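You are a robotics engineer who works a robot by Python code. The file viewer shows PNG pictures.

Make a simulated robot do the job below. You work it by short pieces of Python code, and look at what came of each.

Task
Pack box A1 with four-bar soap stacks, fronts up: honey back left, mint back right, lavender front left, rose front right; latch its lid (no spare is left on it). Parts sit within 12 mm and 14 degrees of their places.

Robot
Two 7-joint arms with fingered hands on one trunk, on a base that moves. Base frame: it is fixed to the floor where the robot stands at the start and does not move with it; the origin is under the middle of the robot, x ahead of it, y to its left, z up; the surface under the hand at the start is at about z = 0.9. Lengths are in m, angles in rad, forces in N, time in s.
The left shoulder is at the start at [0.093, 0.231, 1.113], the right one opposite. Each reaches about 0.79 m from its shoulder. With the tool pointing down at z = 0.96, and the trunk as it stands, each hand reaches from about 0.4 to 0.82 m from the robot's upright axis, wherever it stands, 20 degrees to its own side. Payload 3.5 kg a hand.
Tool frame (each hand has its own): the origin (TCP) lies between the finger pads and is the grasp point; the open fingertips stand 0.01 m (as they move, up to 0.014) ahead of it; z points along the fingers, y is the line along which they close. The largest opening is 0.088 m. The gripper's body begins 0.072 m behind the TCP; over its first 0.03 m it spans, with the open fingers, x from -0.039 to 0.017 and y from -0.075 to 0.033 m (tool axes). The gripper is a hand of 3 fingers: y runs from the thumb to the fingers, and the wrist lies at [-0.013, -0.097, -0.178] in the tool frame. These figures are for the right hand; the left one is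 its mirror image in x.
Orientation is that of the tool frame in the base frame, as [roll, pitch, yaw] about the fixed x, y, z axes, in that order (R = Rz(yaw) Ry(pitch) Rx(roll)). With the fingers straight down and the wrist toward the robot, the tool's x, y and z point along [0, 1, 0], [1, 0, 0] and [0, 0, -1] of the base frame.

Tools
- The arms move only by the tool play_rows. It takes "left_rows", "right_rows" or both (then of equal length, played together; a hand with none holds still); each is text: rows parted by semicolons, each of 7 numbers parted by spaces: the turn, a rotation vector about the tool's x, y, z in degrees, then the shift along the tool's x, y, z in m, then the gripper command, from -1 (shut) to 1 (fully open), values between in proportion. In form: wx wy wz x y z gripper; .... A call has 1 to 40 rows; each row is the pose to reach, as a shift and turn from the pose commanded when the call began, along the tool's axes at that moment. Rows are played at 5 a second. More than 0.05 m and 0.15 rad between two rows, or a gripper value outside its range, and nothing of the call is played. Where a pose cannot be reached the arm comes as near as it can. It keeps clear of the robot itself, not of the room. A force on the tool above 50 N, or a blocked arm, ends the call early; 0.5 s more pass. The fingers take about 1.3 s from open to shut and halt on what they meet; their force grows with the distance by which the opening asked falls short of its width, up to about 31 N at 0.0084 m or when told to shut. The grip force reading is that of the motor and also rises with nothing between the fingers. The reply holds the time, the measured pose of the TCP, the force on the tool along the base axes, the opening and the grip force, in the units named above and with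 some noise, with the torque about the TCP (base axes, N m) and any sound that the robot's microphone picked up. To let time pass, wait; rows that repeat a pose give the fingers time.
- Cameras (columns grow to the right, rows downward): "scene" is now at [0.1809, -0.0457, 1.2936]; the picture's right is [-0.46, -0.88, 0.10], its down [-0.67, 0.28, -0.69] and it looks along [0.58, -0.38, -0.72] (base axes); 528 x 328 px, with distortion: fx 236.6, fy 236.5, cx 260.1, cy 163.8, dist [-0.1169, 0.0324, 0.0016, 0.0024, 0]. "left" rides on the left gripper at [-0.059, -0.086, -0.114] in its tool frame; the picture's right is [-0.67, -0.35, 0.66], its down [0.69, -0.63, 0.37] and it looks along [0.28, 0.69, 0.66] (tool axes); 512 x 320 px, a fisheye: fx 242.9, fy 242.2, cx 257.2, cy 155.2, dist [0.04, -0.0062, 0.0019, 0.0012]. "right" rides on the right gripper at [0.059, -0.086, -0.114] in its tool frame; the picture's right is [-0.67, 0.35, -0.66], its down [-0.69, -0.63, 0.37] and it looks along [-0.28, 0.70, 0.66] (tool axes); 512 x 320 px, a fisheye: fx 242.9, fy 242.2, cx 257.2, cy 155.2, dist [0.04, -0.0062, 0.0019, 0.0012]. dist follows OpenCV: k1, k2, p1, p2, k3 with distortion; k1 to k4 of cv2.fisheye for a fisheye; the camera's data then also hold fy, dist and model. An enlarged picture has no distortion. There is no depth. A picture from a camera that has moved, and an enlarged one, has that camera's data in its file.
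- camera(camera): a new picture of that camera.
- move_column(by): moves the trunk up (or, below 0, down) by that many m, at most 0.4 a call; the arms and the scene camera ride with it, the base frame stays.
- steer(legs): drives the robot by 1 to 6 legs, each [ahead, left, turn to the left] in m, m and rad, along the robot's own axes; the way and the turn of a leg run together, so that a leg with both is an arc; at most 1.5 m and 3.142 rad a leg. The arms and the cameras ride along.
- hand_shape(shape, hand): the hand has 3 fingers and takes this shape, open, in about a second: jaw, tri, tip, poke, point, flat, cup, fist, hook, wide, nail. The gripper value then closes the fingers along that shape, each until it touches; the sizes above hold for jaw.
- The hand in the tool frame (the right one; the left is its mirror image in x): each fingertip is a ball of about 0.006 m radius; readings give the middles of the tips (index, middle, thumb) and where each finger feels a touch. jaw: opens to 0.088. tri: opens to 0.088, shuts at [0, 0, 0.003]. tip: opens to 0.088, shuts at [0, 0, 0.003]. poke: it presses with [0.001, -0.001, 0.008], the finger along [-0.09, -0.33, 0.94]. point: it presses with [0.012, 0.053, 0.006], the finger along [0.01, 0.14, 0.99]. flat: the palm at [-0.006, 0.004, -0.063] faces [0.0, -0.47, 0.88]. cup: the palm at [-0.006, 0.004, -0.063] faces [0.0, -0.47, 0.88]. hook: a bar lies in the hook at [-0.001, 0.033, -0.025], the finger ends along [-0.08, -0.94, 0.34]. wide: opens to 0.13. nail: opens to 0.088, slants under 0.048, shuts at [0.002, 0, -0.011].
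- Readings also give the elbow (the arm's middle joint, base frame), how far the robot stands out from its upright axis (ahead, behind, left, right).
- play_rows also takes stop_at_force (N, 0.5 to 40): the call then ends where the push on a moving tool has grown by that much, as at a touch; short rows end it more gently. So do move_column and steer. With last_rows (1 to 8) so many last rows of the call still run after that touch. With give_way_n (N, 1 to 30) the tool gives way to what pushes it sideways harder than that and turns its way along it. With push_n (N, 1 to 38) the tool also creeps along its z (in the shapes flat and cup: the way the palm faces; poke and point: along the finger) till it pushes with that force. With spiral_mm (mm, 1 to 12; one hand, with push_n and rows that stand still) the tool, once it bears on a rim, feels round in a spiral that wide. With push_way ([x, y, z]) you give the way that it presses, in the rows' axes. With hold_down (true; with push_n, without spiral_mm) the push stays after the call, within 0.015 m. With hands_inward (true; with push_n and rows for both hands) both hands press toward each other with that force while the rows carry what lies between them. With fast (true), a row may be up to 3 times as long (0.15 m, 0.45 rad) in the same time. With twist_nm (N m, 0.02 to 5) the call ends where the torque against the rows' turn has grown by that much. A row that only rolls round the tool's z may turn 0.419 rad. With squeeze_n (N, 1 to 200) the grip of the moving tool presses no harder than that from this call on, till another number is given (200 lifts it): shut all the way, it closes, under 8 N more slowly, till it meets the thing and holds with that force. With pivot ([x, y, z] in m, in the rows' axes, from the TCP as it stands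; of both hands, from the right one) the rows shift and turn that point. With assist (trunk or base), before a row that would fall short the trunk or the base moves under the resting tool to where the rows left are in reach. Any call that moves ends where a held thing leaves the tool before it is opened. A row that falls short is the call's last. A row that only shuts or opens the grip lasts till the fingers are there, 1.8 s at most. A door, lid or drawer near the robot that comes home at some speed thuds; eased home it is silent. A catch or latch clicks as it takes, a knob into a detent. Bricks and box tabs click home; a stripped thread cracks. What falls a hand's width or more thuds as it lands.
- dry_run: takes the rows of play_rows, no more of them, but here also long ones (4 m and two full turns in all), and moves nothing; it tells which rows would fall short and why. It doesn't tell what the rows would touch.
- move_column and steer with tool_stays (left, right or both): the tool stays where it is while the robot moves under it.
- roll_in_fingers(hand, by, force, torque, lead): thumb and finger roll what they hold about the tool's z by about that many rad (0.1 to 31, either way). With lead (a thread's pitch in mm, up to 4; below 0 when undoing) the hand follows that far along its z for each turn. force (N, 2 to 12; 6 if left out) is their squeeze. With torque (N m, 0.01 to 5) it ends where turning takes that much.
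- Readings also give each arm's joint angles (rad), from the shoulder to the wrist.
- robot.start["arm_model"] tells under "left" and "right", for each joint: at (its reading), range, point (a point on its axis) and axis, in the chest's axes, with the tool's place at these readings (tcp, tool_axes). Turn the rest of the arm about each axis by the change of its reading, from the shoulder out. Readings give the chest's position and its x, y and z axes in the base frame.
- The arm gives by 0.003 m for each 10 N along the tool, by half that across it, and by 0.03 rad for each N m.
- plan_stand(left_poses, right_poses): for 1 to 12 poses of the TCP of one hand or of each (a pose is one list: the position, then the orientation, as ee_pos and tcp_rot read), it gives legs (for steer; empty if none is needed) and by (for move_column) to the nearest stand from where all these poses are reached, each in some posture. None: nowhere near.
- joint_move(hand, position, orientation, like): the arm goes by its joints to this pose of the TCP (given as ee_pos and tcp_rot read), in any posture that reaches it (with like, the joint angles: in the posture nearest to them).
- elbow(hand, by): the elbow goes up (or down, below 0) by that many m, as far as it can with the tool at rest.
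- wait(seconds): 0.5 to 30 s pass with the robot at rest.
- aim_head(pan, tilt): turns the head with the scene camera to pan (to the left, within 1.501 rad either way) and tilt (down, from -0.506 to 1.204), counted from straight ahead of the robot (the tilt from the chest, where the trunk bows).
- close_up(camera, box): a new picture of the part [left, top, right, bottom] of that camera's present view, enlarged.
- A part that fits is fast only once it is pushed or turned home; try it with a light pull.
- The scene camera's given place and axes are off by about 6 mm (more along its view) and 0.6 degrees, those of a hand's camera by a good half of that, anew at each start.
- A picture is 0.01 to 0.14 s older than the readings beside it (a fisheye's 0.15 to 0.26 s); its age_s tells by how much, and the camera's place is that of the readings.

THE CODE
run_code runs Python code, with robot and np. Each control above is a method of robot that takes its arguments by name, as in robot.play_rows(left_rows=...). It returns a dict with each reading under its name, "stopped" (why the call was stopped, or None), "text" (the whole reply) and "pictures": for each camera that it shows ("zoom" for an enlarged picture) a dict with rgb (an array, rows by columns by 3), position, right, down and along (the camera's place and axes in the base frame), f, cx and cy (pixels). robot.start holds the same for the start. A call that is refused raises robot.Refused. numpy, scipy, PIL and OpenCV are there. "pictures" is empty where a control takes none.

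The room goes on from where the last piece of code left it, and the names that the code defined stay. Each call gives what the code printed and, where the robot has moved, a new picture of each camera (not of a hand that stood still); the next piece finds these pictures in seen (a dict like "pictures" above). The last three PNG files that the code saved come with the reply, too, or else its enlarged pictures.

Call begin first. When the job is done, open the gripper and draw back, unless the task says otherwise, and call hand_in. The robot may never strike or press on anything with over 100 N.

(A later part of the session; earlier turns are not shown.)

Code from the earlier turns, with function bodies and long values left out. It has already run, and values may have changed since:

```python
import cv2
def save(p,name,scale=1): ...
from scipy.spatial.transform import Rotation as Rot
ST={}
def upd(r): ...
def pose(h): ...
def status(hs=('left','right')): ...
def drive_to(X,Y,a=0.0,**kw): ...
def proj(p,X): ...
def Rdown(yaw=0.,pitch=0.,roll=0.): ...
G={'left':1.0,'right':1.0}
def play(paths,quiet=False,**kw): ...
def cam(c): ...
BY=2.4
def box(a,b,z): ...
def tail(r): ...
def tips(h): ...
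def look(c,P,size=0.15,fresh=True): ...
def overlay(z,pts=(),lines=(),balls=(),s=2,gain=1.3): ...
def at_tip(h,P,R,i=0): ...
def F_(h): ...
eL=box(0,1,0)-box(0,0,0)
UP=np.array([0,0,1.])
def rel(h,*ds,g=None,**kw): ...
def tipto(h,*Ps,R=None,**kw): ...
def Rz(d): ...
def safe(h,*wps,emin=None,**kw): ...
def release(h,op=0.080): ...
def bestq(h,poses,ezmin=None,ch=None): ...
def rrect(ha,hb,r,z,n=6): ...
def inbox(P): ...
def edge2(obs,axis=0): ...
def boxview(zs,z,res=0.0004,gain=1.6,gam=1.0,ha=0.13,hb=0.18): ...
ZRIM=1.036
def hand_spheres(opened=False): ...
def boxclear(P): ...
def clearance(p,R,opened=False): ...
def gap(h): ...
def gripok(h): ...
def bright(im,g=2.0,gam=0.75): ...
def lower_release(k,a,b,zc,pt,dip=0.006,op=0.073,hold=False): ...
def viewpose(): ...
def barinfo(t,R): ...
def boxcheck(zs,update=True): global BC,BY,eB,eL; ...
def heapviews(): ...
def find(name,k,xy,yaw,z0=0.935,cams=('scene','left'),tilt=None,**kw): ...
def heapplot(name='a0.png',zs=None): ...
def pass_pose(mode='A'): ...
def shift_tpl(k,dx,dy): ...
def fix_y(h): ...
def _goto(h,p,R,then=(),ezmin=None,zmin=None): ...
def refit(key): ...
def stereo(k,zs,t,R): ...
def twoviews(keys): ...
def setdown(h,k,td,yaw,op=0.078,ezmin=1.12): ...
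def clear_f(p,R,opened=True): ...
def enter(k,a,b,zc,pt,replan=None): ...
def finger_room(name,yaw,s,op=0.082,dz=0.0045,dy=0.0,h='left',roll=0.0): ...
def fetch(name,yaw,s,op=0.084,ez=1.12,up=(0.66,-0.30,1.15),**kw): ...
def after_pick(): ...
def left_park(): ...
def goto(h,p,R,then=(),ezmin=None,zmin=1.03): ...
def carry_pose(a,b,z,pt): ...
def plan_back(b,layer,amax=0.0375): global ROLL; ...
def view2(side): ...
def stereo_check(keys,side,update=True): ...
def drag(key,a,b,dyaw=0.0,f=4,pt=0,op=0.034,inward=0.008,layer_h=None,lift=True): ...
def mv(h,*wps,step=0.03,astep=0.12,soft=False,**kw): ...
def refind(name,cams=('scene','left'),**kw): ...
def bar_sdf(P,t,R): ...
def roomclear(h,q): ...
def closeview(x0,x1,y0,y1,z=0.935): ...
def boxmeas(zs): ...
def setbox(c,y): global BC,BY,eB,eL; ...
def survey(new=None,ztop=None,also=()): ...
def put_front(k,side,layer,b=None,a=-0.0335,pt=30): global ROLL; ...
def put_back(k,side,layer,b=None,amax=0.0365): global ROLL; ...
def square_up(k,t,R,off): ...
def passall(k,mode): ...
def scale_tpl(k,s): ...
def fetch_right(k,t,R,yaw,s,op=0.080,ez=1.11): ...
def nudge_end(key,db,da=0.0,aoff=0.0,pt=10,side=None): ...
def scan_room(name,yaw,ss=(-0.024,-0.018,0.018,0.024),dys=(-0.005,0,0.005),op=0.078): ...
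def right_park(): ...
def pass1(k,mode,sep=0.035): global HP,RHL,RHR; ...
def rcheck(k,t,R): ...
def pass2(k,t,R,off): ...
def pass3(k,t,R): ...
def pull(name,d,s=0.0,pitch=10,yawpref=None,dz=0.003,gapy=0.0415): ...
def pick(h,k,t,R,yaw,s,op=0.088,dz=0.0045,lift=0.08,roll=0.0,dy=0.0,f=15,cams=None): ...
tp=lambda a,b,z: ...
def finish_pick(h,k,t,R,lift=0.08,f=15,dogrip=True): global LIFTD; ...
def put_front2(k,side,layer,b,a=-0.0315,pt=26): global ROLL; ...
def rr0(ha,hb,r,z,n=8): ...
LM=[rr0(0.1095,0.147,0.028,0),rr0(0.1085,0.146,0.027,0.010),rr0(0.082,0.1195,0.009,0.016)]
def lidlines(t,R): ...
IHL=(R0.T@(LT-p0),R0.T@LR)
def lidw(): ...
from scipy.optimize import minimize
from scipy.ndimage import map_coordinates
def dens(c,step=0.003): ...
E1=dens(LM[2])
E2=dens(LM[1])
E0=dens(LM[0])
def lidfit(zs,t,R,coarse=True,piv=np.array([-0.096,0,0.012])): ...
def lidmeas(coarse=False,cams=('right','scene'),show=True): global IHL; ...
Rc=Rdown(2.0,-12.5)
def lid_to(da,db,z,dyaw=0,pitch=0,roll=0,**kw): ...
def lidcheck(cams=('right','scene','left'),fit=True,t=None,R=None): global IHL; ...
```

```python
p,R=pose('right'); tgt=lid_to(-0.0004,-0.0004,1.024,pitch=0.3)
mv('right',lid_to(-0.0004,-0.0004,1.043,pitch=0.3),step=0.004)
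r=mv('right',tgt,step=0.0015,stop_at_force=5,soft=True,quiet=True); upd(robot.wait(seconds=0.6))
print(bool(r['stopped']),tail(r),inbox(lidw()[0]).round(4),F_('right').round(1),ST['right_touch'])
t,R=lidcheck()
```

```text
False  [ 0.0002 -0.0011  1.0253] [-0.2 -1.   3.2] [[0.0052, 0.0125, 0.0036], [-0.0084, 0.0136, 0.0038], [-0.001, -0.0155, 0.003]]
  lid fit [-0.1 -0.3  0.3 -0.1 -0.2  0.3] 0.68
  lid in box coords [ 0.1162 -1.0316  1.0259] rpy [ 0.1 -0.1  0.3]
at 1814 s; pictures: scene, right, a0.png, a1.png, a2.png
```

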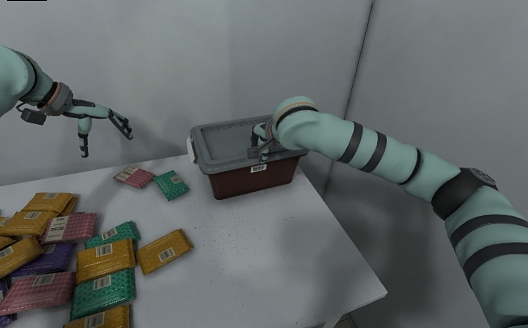

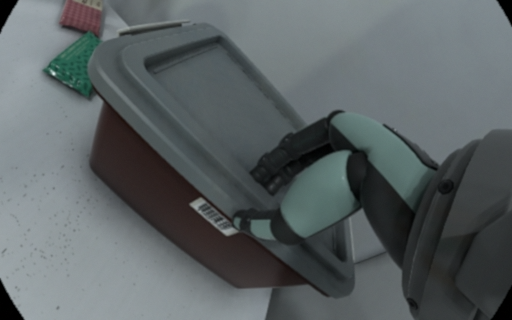

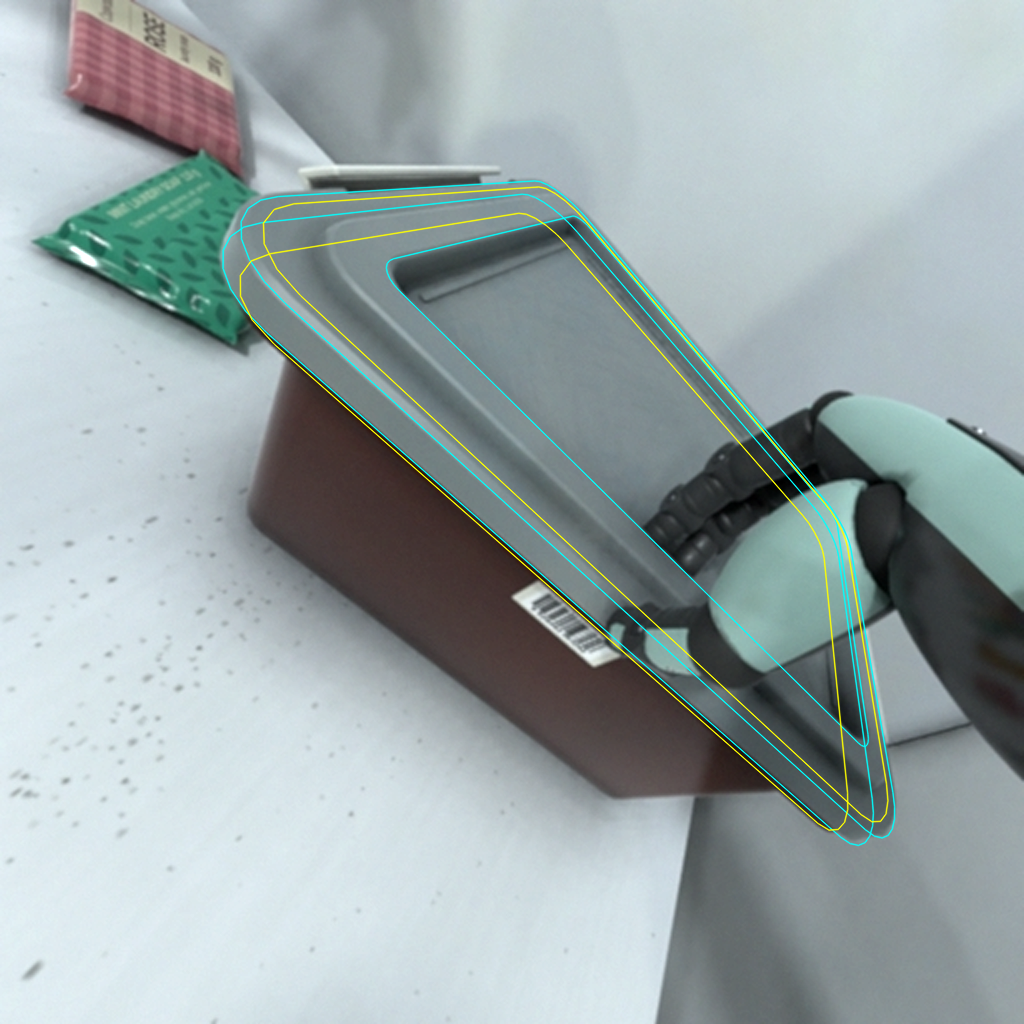

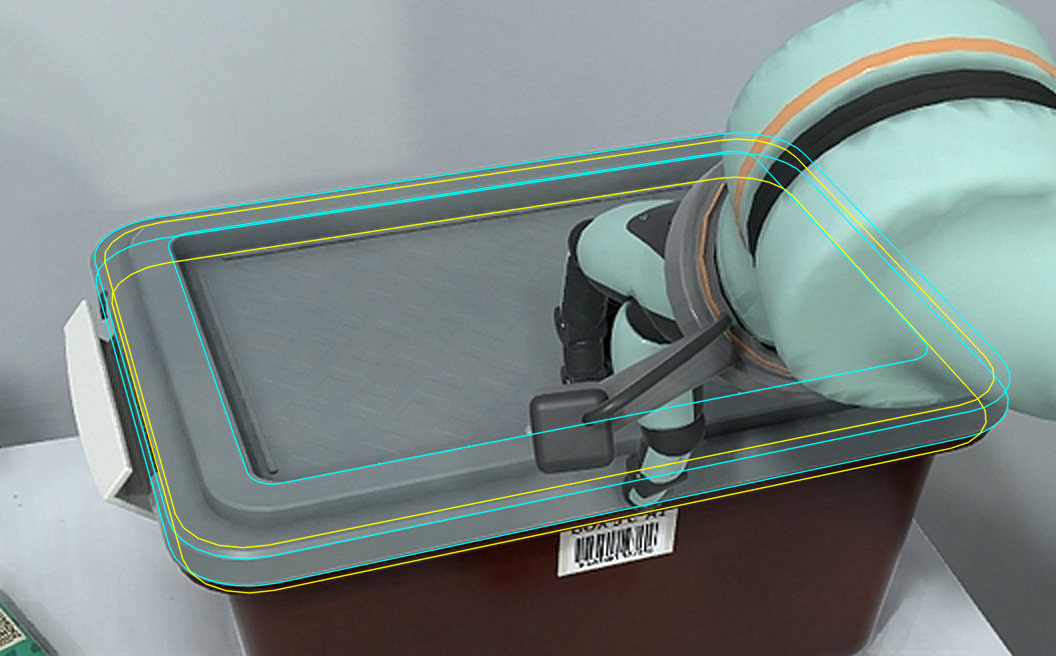

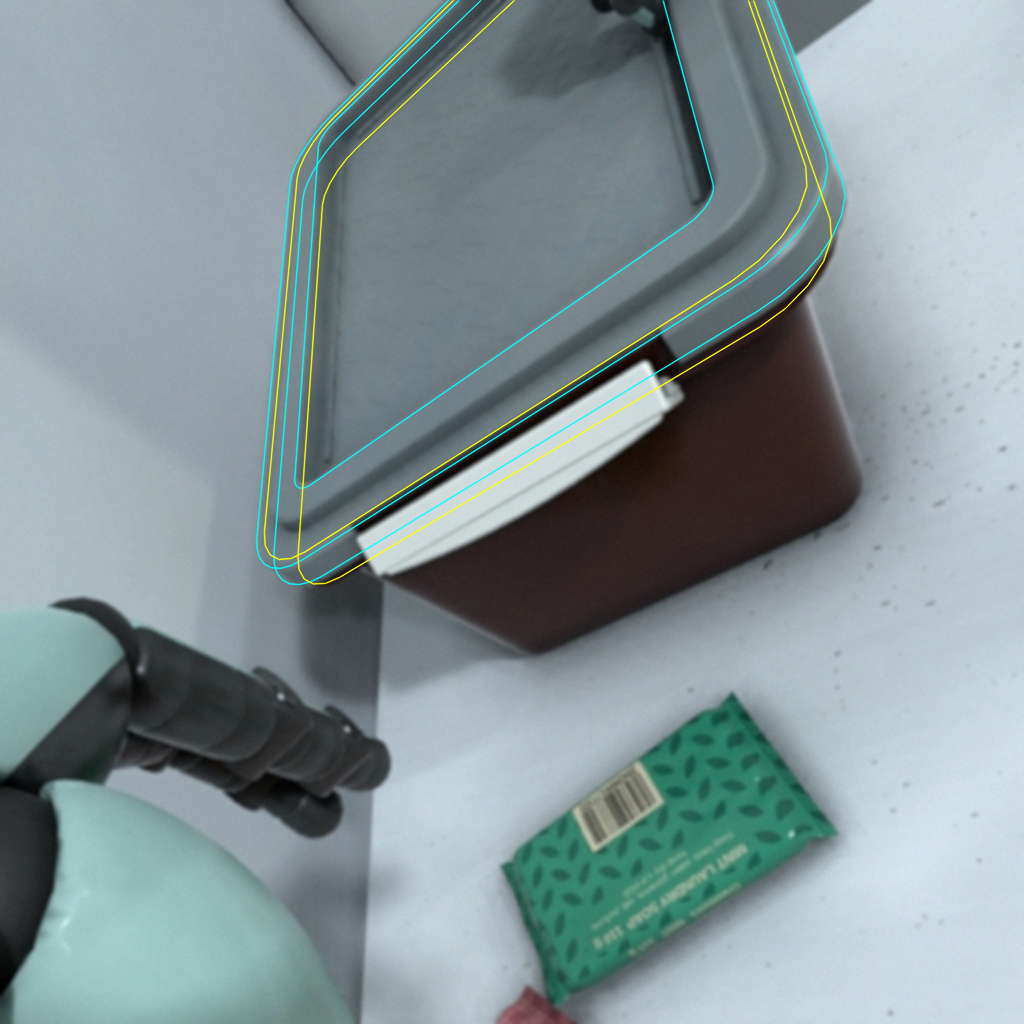

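```python
release('right',0.040); rel('right',0.005*UP,0.015*UP,0.03*UP,0.05*UP,0.07*UP)
upd(robot.hand_shape(shape='poke',hand='right')); upd(robot.hand_shape(shape='poke',hand='left'))
mv('right',(box(-0.03,-0.15,1.11),Rdown(10,-5))); upd(robot.wait(seconds=0.6)); status()
def clipline(sg,th,a):
    P=np.array([[0,-0.002],[0.002,0.018],[-0.010,0.018],[-0.010,0.021],[0.011,0.021],[0.011,0.019],[0.004,0.018],[0.003,-0.002]]); c,s=np.cos(np.radians(th)),np.sin(np.radians(th))
    return np.array([box(a,sg*(0.146+u*c+w*s),1.021-u*s+w*c) for u,w in P])
def clipview(c,sg,th,name,size=0.16,gain=1.4):
    z=look(c,box(-0.02,sg*0.155,1.03),size); save(overlay(z,lines=[clipline(sg,th,a) for a in(-0.054,0.054)] if th is not None else [],s=2,gain=gain),name); return z
clipview('right',-1,60,'a0.png'); clipview('scene',1,60,'a1.png',0.12); clipview('left',1,60,'a2.png');
```

```text
left p [ 0.7995 -0.331   1.1006] x [ 0.87  0.5  -0.  ] y [ 0.5  -0.87 -0.  ] z [-0.01  0.   -1.  ] F [ 1.  -0.5  0.2] op 0.0001 gf 0.0 elb [ 0.526 -0.117  1.169] q [ 1.41  0.91 -0.67  1.17  2.1  -1.69  0.09]
right p [ 0.808  -0.8142  1.1099] x [-0.17  0.98 -0.  ] y [0.98 0.17 0.08] z [ 0.08  0.01 -1.  ] F [ 0.2 -0.1  0.5] op 0.0 gf 0.1 elb [ 0.435 -0.89   1.18 ] q [ 1.45  0.92 -0.72  1.08  1.66 -1.47  0.53]
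base [ 0.1529 -0.4694 -0.1195] chest [ 0.1645 -0.4679  1.1651] out [0.729, 0.259, 0.467, 0.462] trunk [-0.24, 0.214] t 1824.9 stopped None
at 1825 s; pictures: scene, right, left, a0.png, a1.png, a2.png
```

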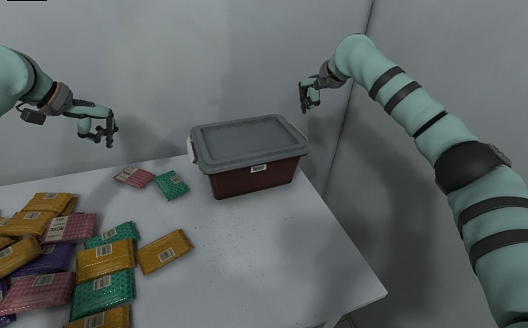

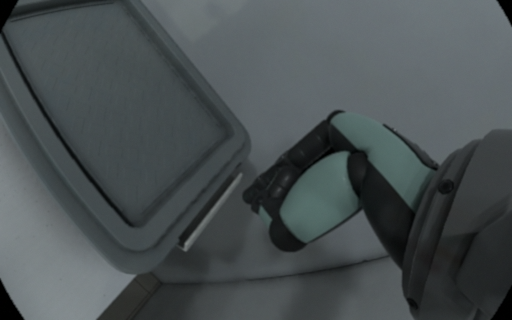

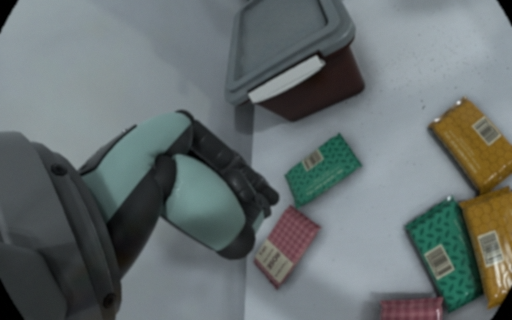

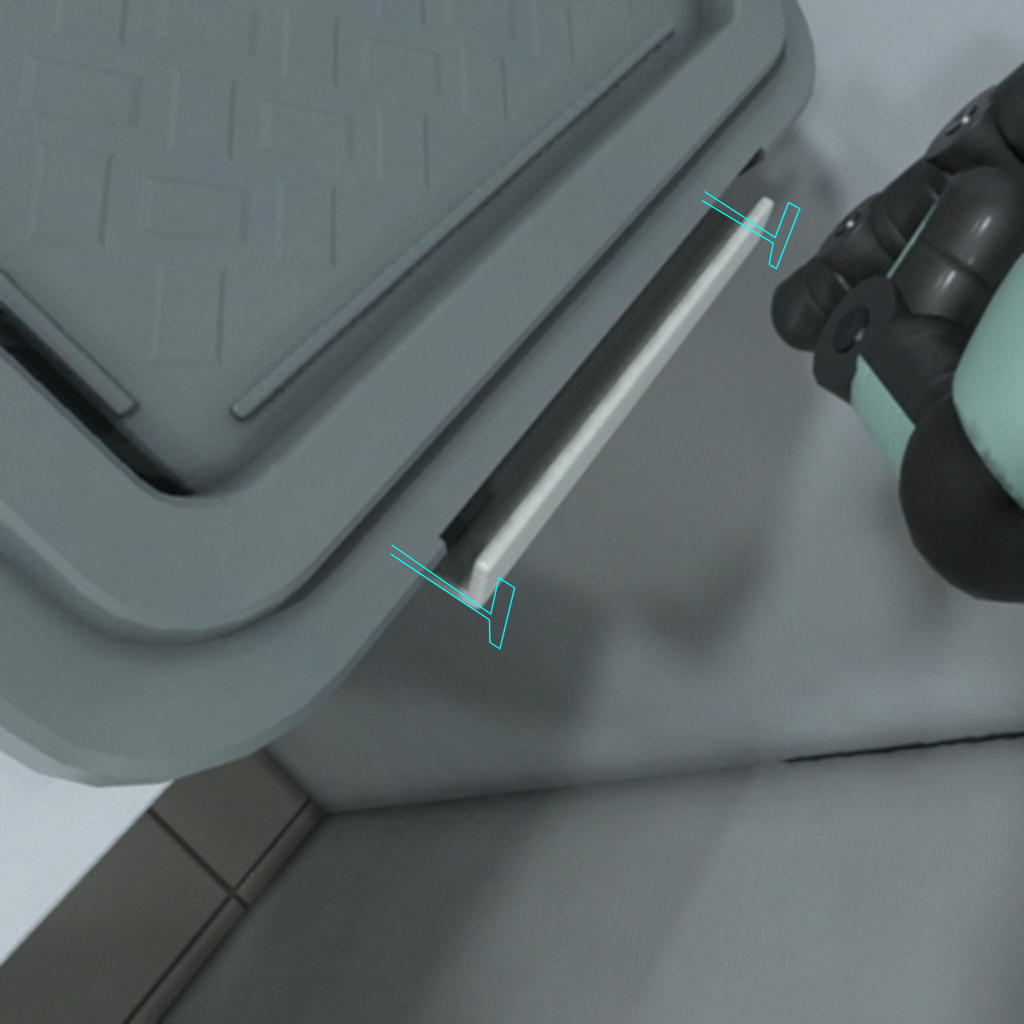

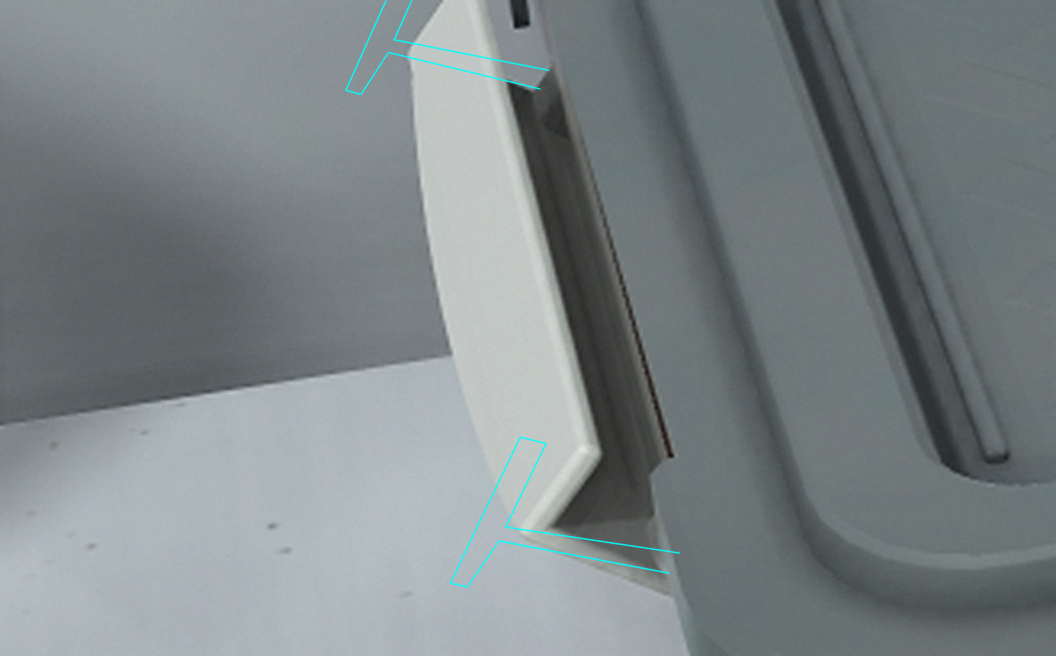

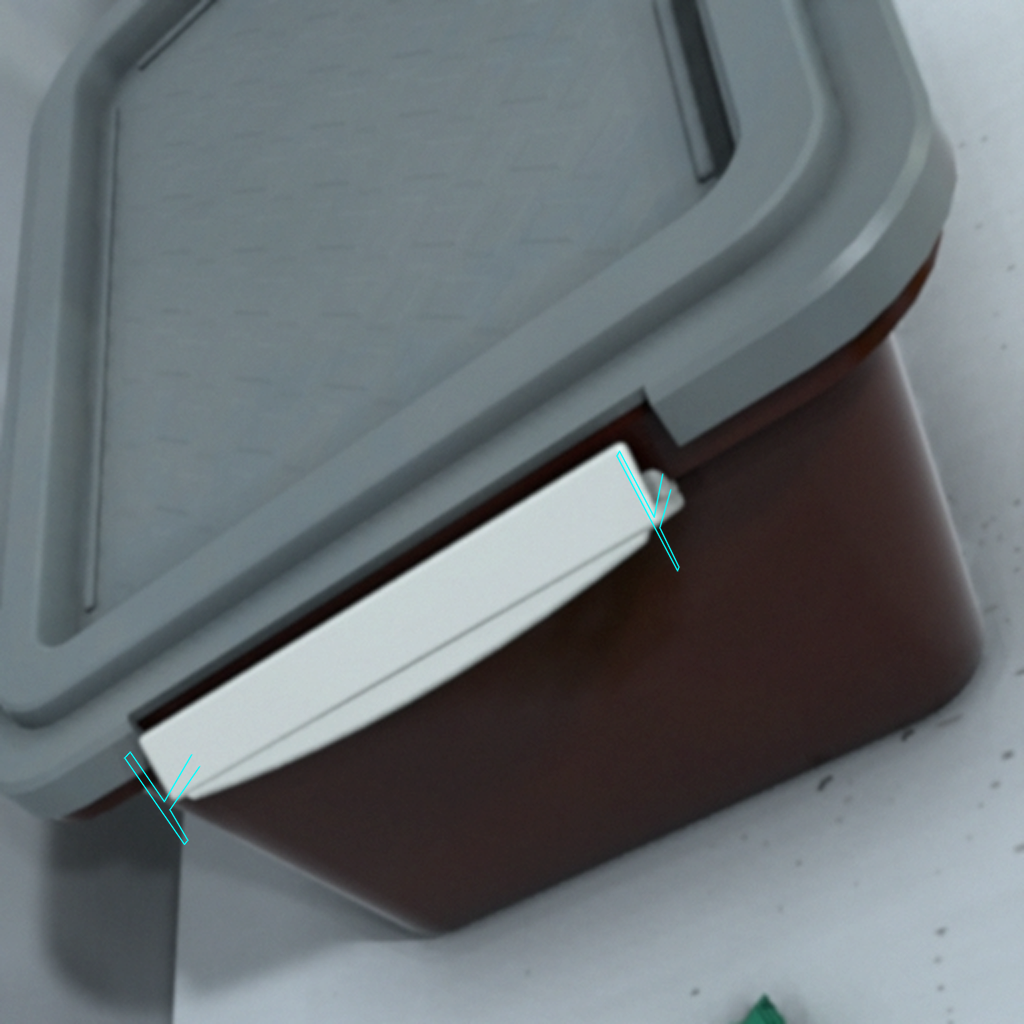

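```python
RR=Rdown(10,-12); RL=Rdown(-45,-14)
print(bestq('left',[(box(0,0.19,1.08),RL),(box(0,0.15,1.03),RL)],1.10), bestq('right',[(box(0,0.0,1.08),RR),(box(0,0.0,1.04),RR)],1.08))
tipto('right',box(-0.01,-0.05,1.10),box(-0.005,0.01,1.06),R=RR)
r=tipto('right',box(-0.005,0.01,1.035),R=RR,step=0.003,stop_at_force=3,soft=True,quiet=True); print(bool(r['stopped']),inbox(tips('right')[0]).round(4))
safe('left',(at_tip('left',box(-0.005,0.20,1.09),RL),RL),(at_tip('left',box(-0.005,0.19,1.05),RL),RL))
r=tipto('left',box(-0.005,0.19,1.028),R=RL,step=0.004,stop_at_force=3,soft=True,quiet=True); print(bool(r['stopped']),inbox(tips('left')[0]).round(4))
p,R=pose('right'); r=play({'right':[(p,R,G['right'])]*10},push_n=16,push_way=[float(v) for v in R.T@[0,0,-1]],hold_down=True); print(tail(r),inbox(tips('right')[0]).round(4),F_('right').round(1))
status(); clipview('scene',1,None,'a1.png',0.14); clipview('left',1,None,'a2.png');
```

```text
(np.float64(0.7587005378833334), array([ 1.4659,  0.7317, -0.8997,  1.2506,  1.5943, -1.109 ,  0.4261]), array([ 0.5445, -0.17  ,  1.16  ])) (np.float64(0.9062095952261557), array([ 1.5011,  0.7341, -0.9426,  1.2116,  1.3684, -1.2279,  0.861 ]), array([ 0.4657, -0.8412,  1.1701]))
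True [-0.0056  0.0102  1.039 ]
False [-0.0054  0.1895  1.0275]
 [-0.0058  0.0089  1.039 ] [ 2.1 -1.6 14.8]
left p [ 0.8223 -0.4714  1.0287] x [0.7  0.71 0.  ] y [ 0.69 -0.68  0.25] z [ 0.18 -0.17 -0.97] F [-0.2  0.3  0. ] op 0.0001 gf 0.1 elb [ 0.534 -0.167  1.105] q [ 1.29  0.68 -0.76  1.32  1.43 -1.13  0.43]
right p [ 0.8291 -0.6571  1.0411] x [-0.18  0.98  0.01] y [0.96 0.17 0.21] z [ 0.21  0.04 -0.98] F [ 2.1 -1.6 14.8] op 0.0 gf 0.2 elb [ 0.461 -0.842  1.131] q [ 1.37  0.68 -0.83  1.27  1.23 -1.25  0.88]
base [ 0.1529 -0.4694 -0.1195] chest [ 0.1623 -0.4673  1.1642] out [0.728, 0.259, 0.419, 0.412] trunk [-0.241, 0.214] t 1837.6 stopped None
at 1838 s; pictures: scene, right, left, a1.png, a2.png
```

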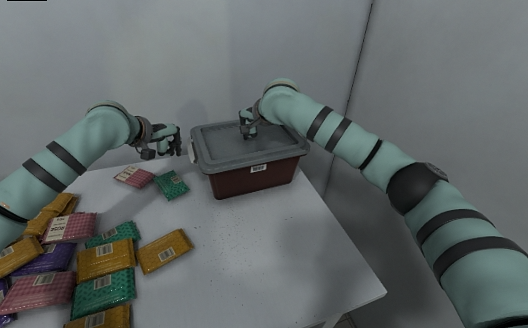

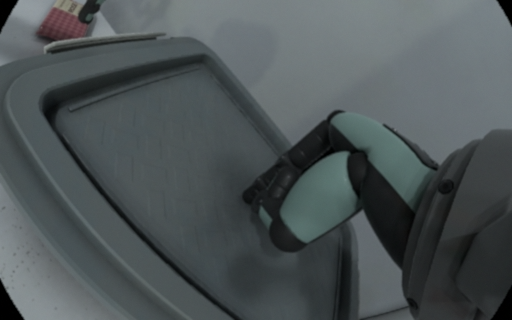

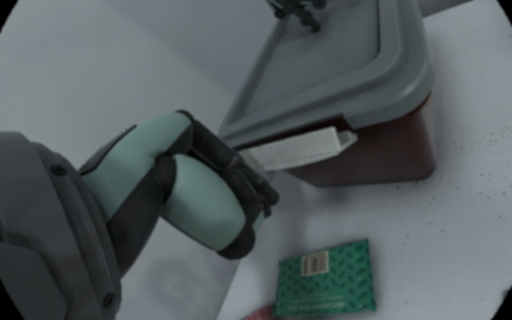

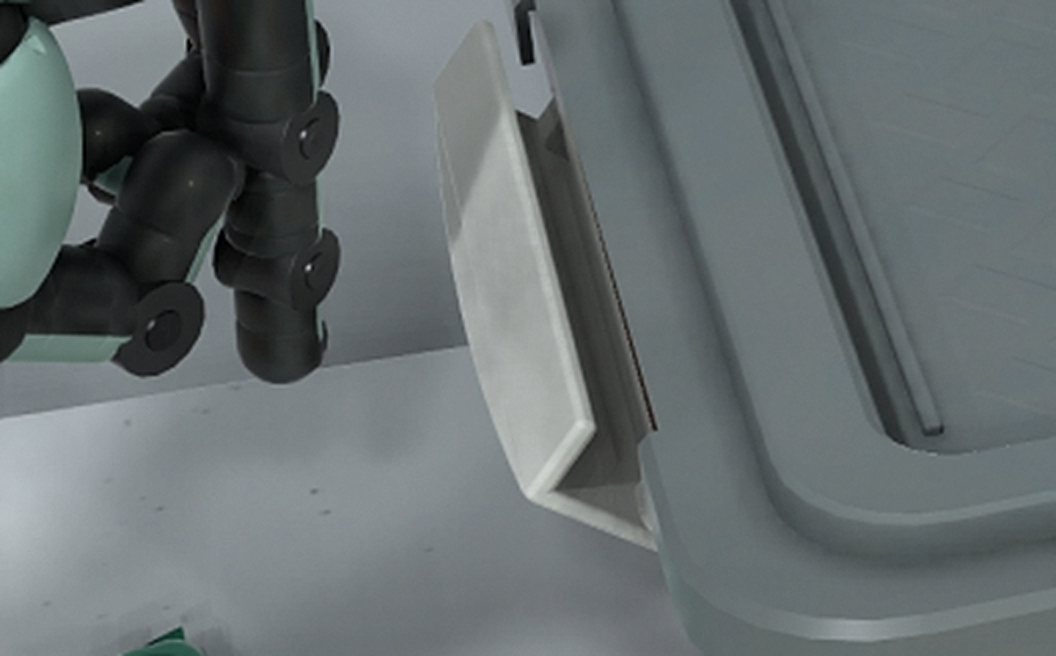

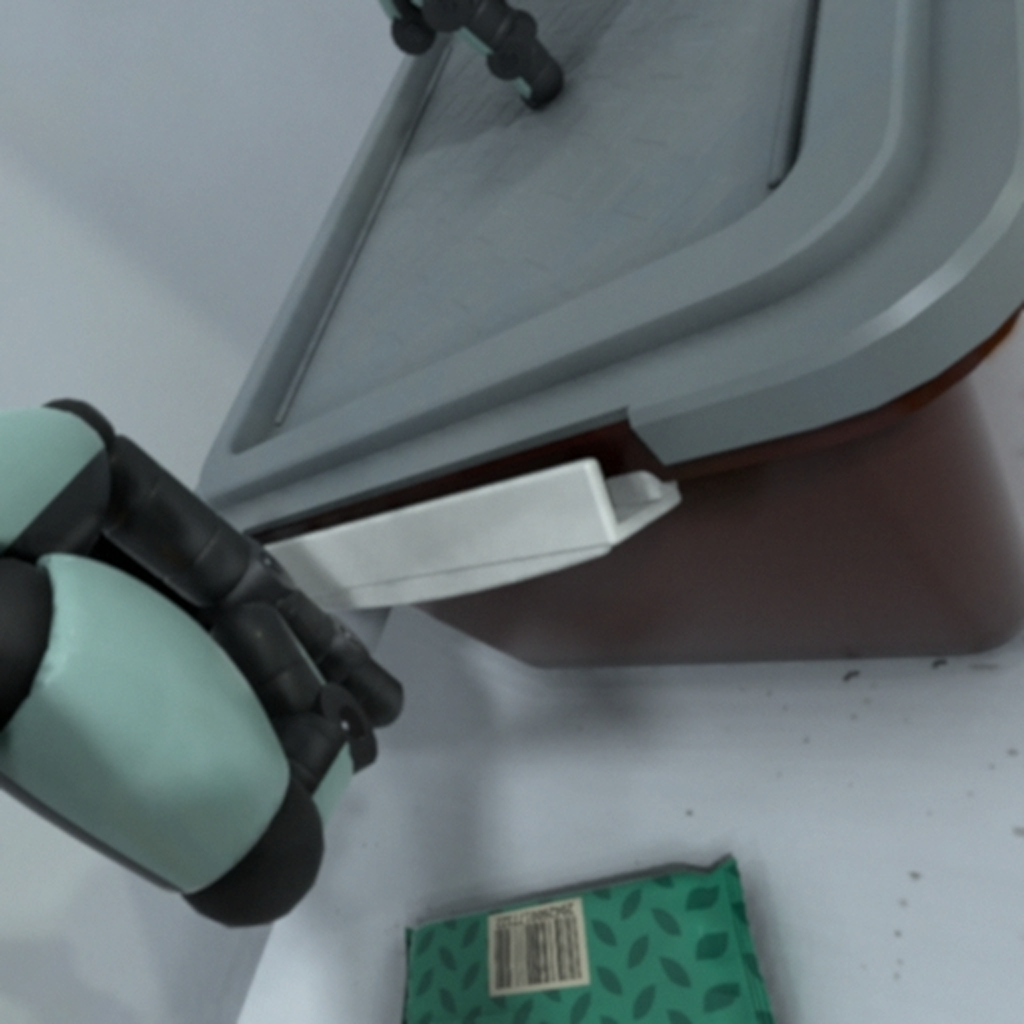

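```python
r=tipto('left',box(-0.003,0.177,1.027),box(-0.002,0.168,1.033),box(-0.002,0.161,1.036),R=RL,step=0.002,stop_at_force=7,soft=True); print(bool(r['stopped']),inbox(tips('left')[0]).round(4),F_('left').round(1),F_('right').round(1),ST['left_touch'])
clipview('scene',1,None,'a1.png',0.14); clipview('left',1,None,'a2.png');
```

```text
False [-0.0034  0.1636  1.0365] [-0.6  1.1 -0.5] [-3.9 -2.2 17. ] [[-0.0053, 0.001, 0.0089], None, None]
at 1842 s; pictures: scene, left, a1.png, a2.png
```

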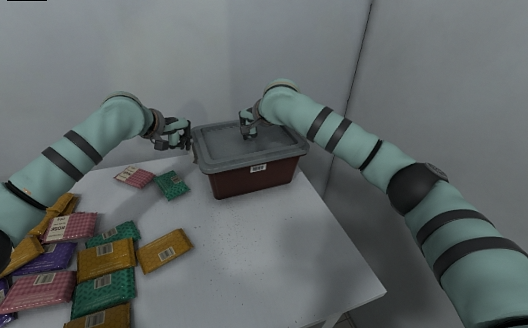

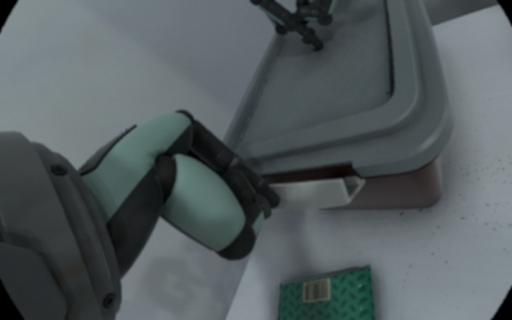

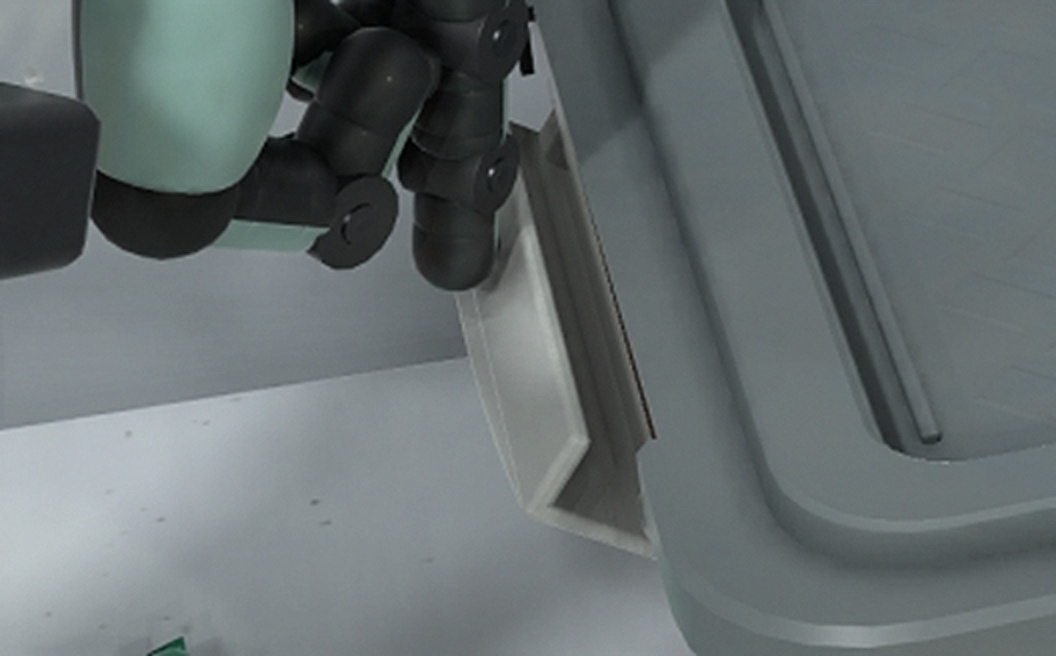

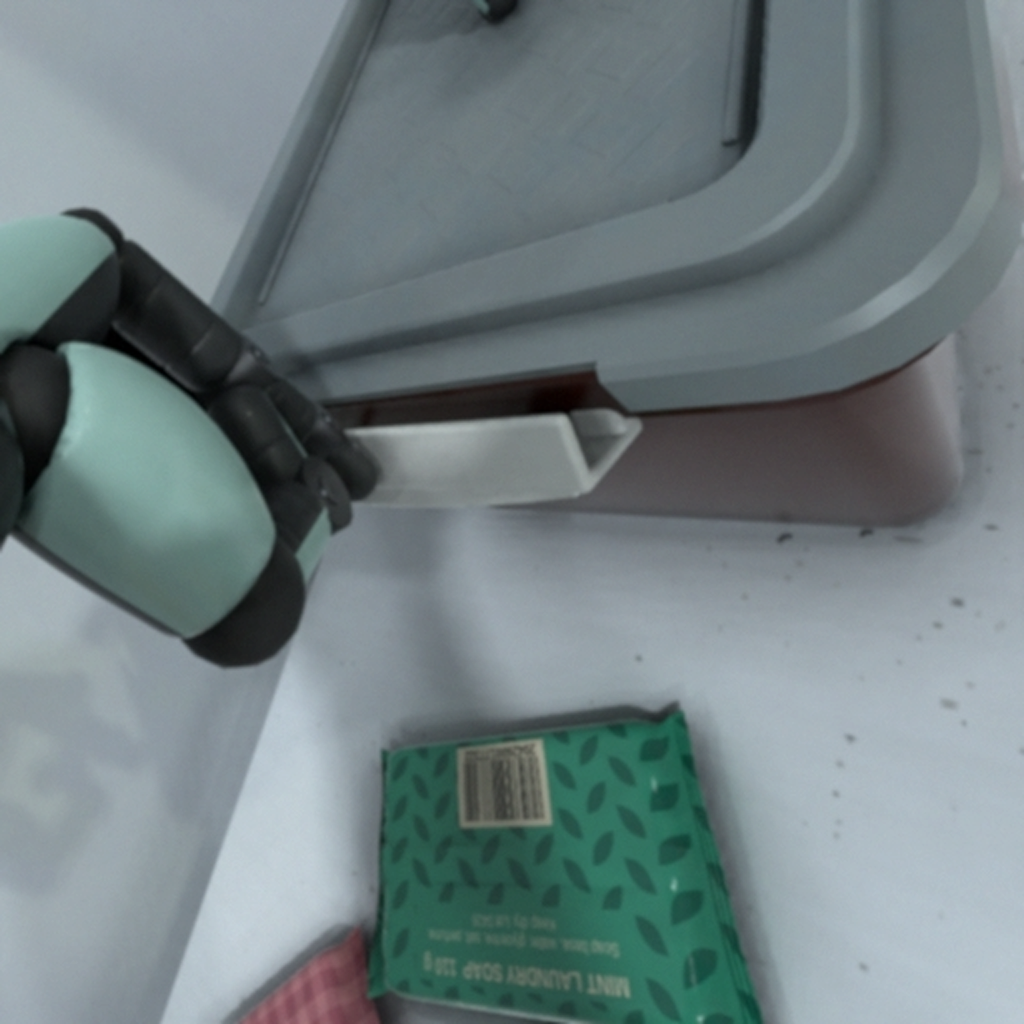

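```python
r=tipto('left',box(-0.003,0.172,1.038),box(-0.003,0.185,1.035),R=RL,step=0.004,soft=True); upd(robot.wait(seconds=0.6))
zS=look('scene',box(-0.054,0.152,1.027),0.07); zL=look('left',box(-0.054,0.152,1.027),0.07)
def gridov(z,sg,a=-0.054,gain=1.4):
    im=overlay(z,s=2,gain=gain); f=lambda P:((proj(z,np.array(P))+0.5)*2-0.5)
    for b in np.arange(0.135,0.1751,0.005):
        u=f([box(a,sg*b,1.005),box(a,sg*b,1.045)]); cv2.line(im,tuple(u[0].astype(int)),tuple(u[1].astype(int)),(255,255,0) if round(b*1000)%10==0 else (120,120,0),1,cv2.LINE_AA)
        if round(b*1000)%10==0: cv2.putText(im,str(round(b*1000)),tuple(u[0].astype(int)+[-15,18]),0,0.5,(255,255,0),1)
    for h in np.arange(1.005,1.0451,0.005):
        u=f([box(a,sg*0.135,h),box(a,sg*0.175,h)]); cv2.line(im,tuple(u[0].astype(int)),tuple(u[1].astype(int)),(0,255,255) if round(h*1000)%10==0 else (0,120,120),1,cv2.LINE_AA)
        if round(h*1000)%10==0: cv2.putText(im,str(round(h*1000)),tuple(u[1].astype(int)+[-45 if sg>0 else 5,5]),0,0.5,(0,255,255),1)
    return im
save(gridov(zS,1),'a0.png'); save(gridov(zL,1),'a1.png')
```

```text
at 1845 s; pictures: scene, left, a0.png, a1.png
```

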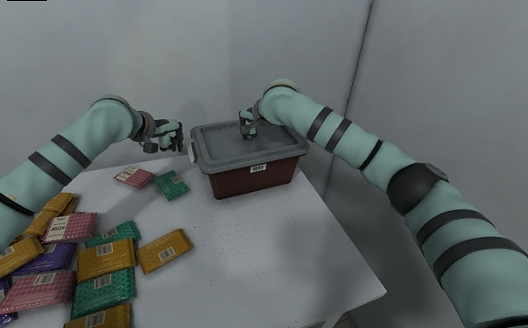

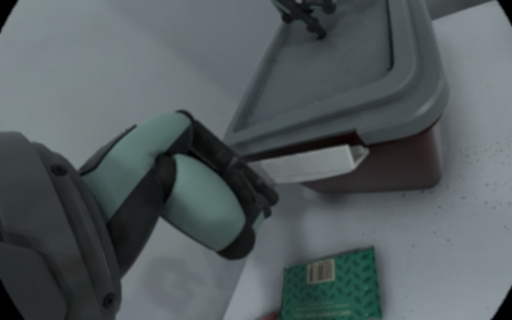

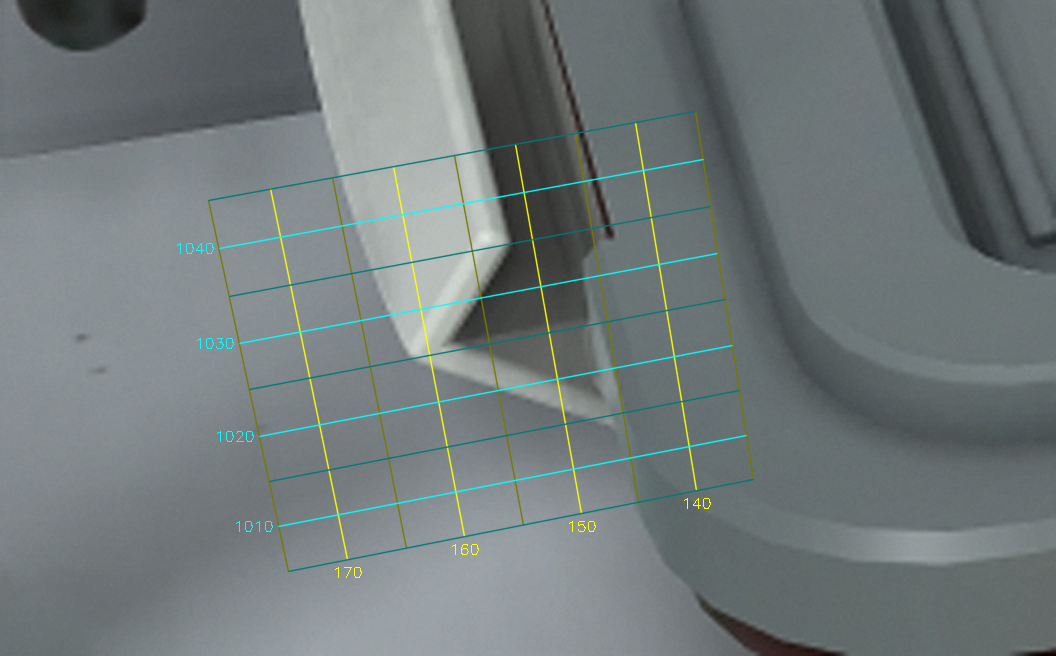

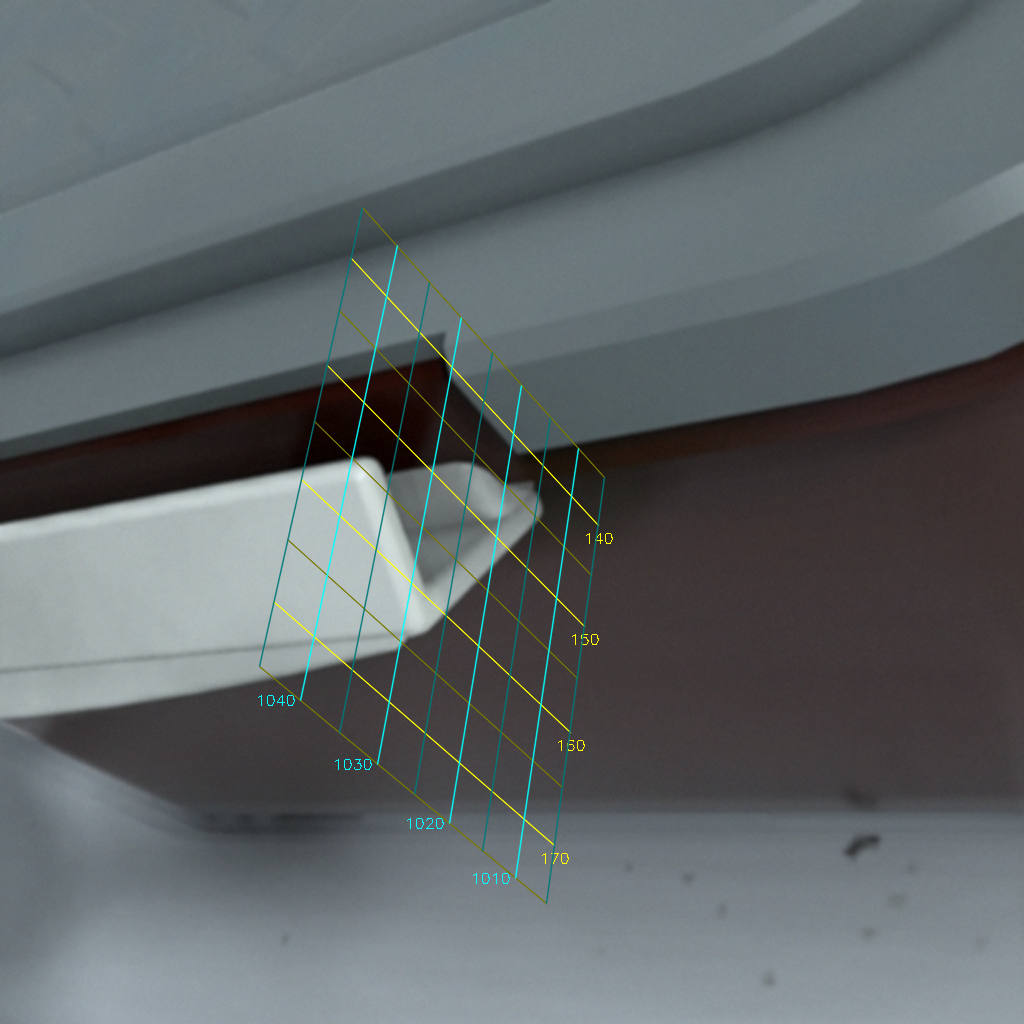

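```python
tipto('left',box(-0.003,0.183,1.012),R=RL,step=0.005,stop_at_force=3,soft=True)
r=tipto('left',box(-0.002,0.173,1.013),box(-0.002,0.1695,1.020),box(-0.002,0.164,1.027),box(-0.002,0.158,1.030),R=RL,step=0.002,stop_at_force=8,soft=True); print(bool(r['stopped']),inbox(tips('left')[0]).round(4),F_('left').round(1),F_('right').round(1),ST['left_touch'])
upd(robot.wait(seconds=0.5))
zS=look('scene',box(-0.04,0.152,1.027),0.09); zL=look('left',box(-0.04,0.152,1.027),0.10)
save(gridov(zS,1),'a0.png'); save(gridov(zL,1),'a1.png')
```

```text
> stopped in row 16 (left hand): the force on the tool changed by as much as was asked; the commanded pose now lies on the row's line, as far along as the tool got
  STOP stopped in row 16 (left hand): the force on the tool changed by as much as was asked; the commanded pose now lies on the row's line, as far along as the tool got
True [-0.003   0.1691  1.0302] [-1.4  5.3  1.3] [-3.2 -1.8 16.4] [[-0.006, 0.0034, -0.0007], None, None]
at 1850 s; pictures: scene, left, a0.png, a1.png
```

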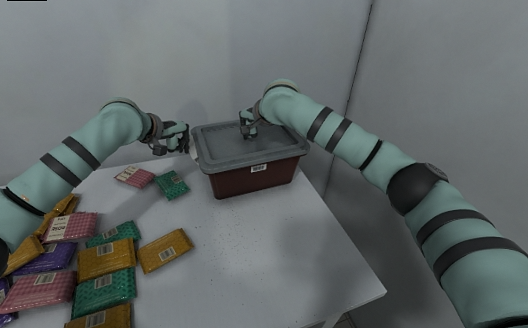

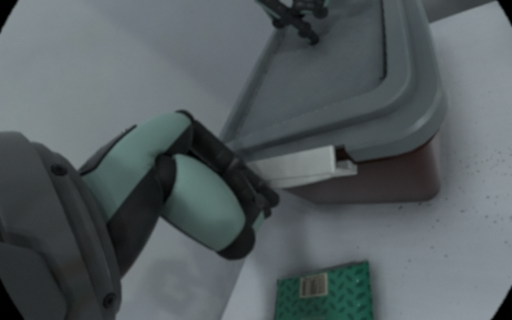

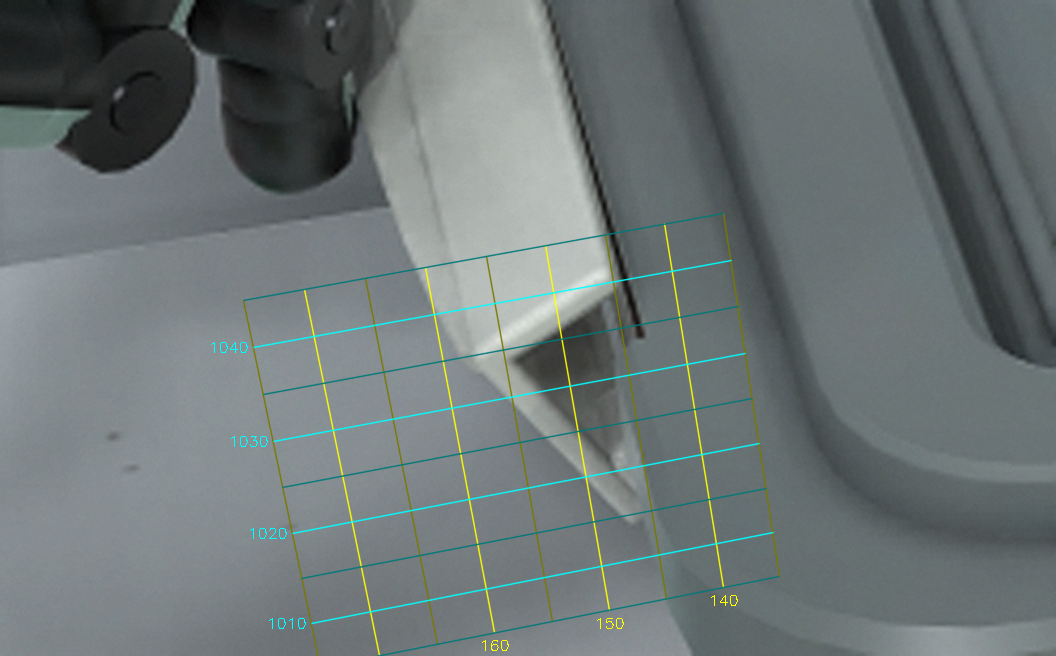

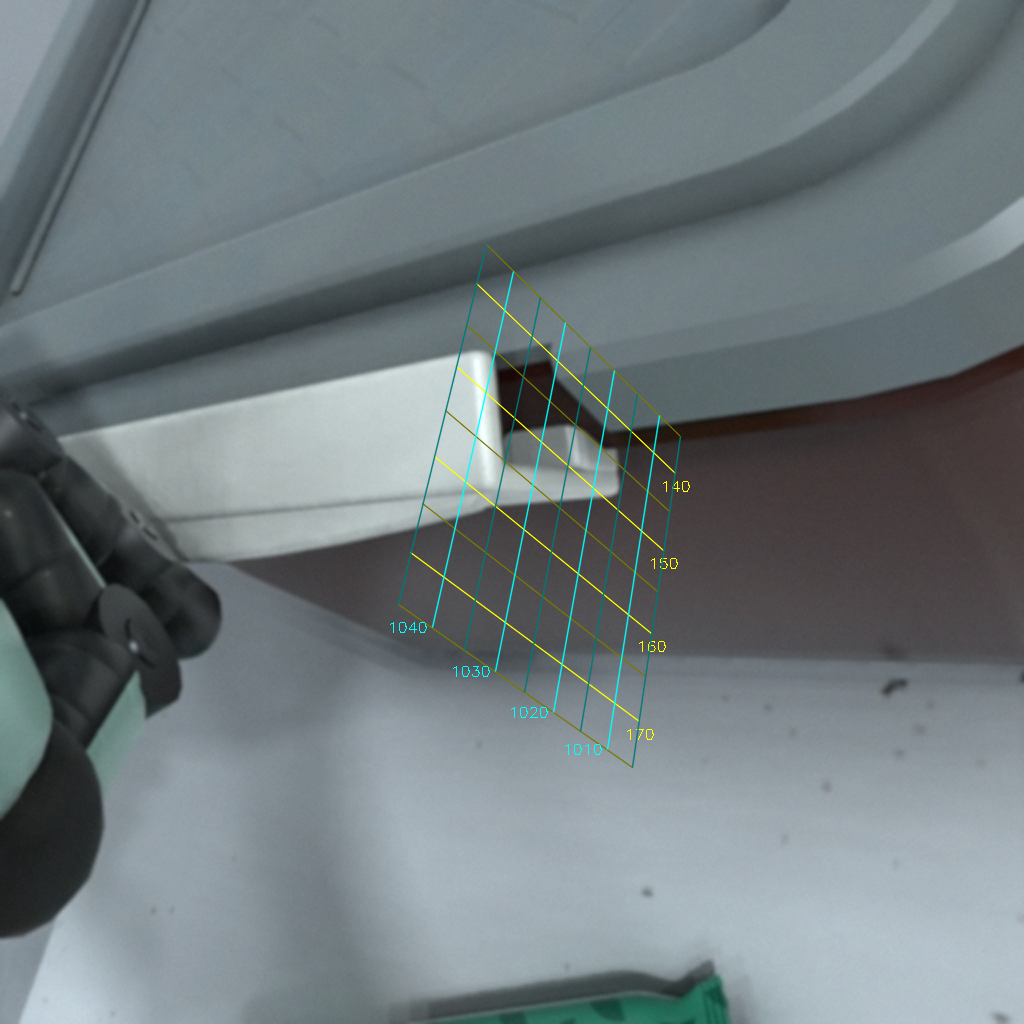

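```python
p,R=pose('left')
r=mv('left',(p-0.006*eL+0.003*UP,R),(p-0.015*eL+0.004*UP,R),step=0.0015,stop_at_force=11,soft=True); print(bool(r['stopped']),inbox(tips('left')[0]).round(4),inbox(pose('left')[0]).round(4),F_('left').round(1),F_('right').round(1),ST['left_touch'])
upd(robot.wait(seconds=0.5))
zS=look('scene',box(-0.04,0.152,1.027),0.09); zL=look('left',box(-0.04,0.152,1.027),0.10)
save(gridov(zS,1),'a0.png'); save(gridov(zL,1),'a1.png')
```

```text
> heard: click | stopped in row 10 (left hand): the force on the tool changed by as much as was asked; the commanded pose now lies on the row's line, as far along as the tool got
  STOP stopped in row 10 (left hand): the force on the tool changed by as much as was asked; the commanded pose now lies on the row's line, as far along as the tool got
True [-0.002   0.1629  1.0287] [-0.0004  0.1652  1.0304] [-0.3  5.4 -0.4] [-2.4 -1.3 15.8] [[-0.007, 0.0083, -0.0093], None, None]
at 1853 s; pictures: scene, left, a0.png, a1.png
```

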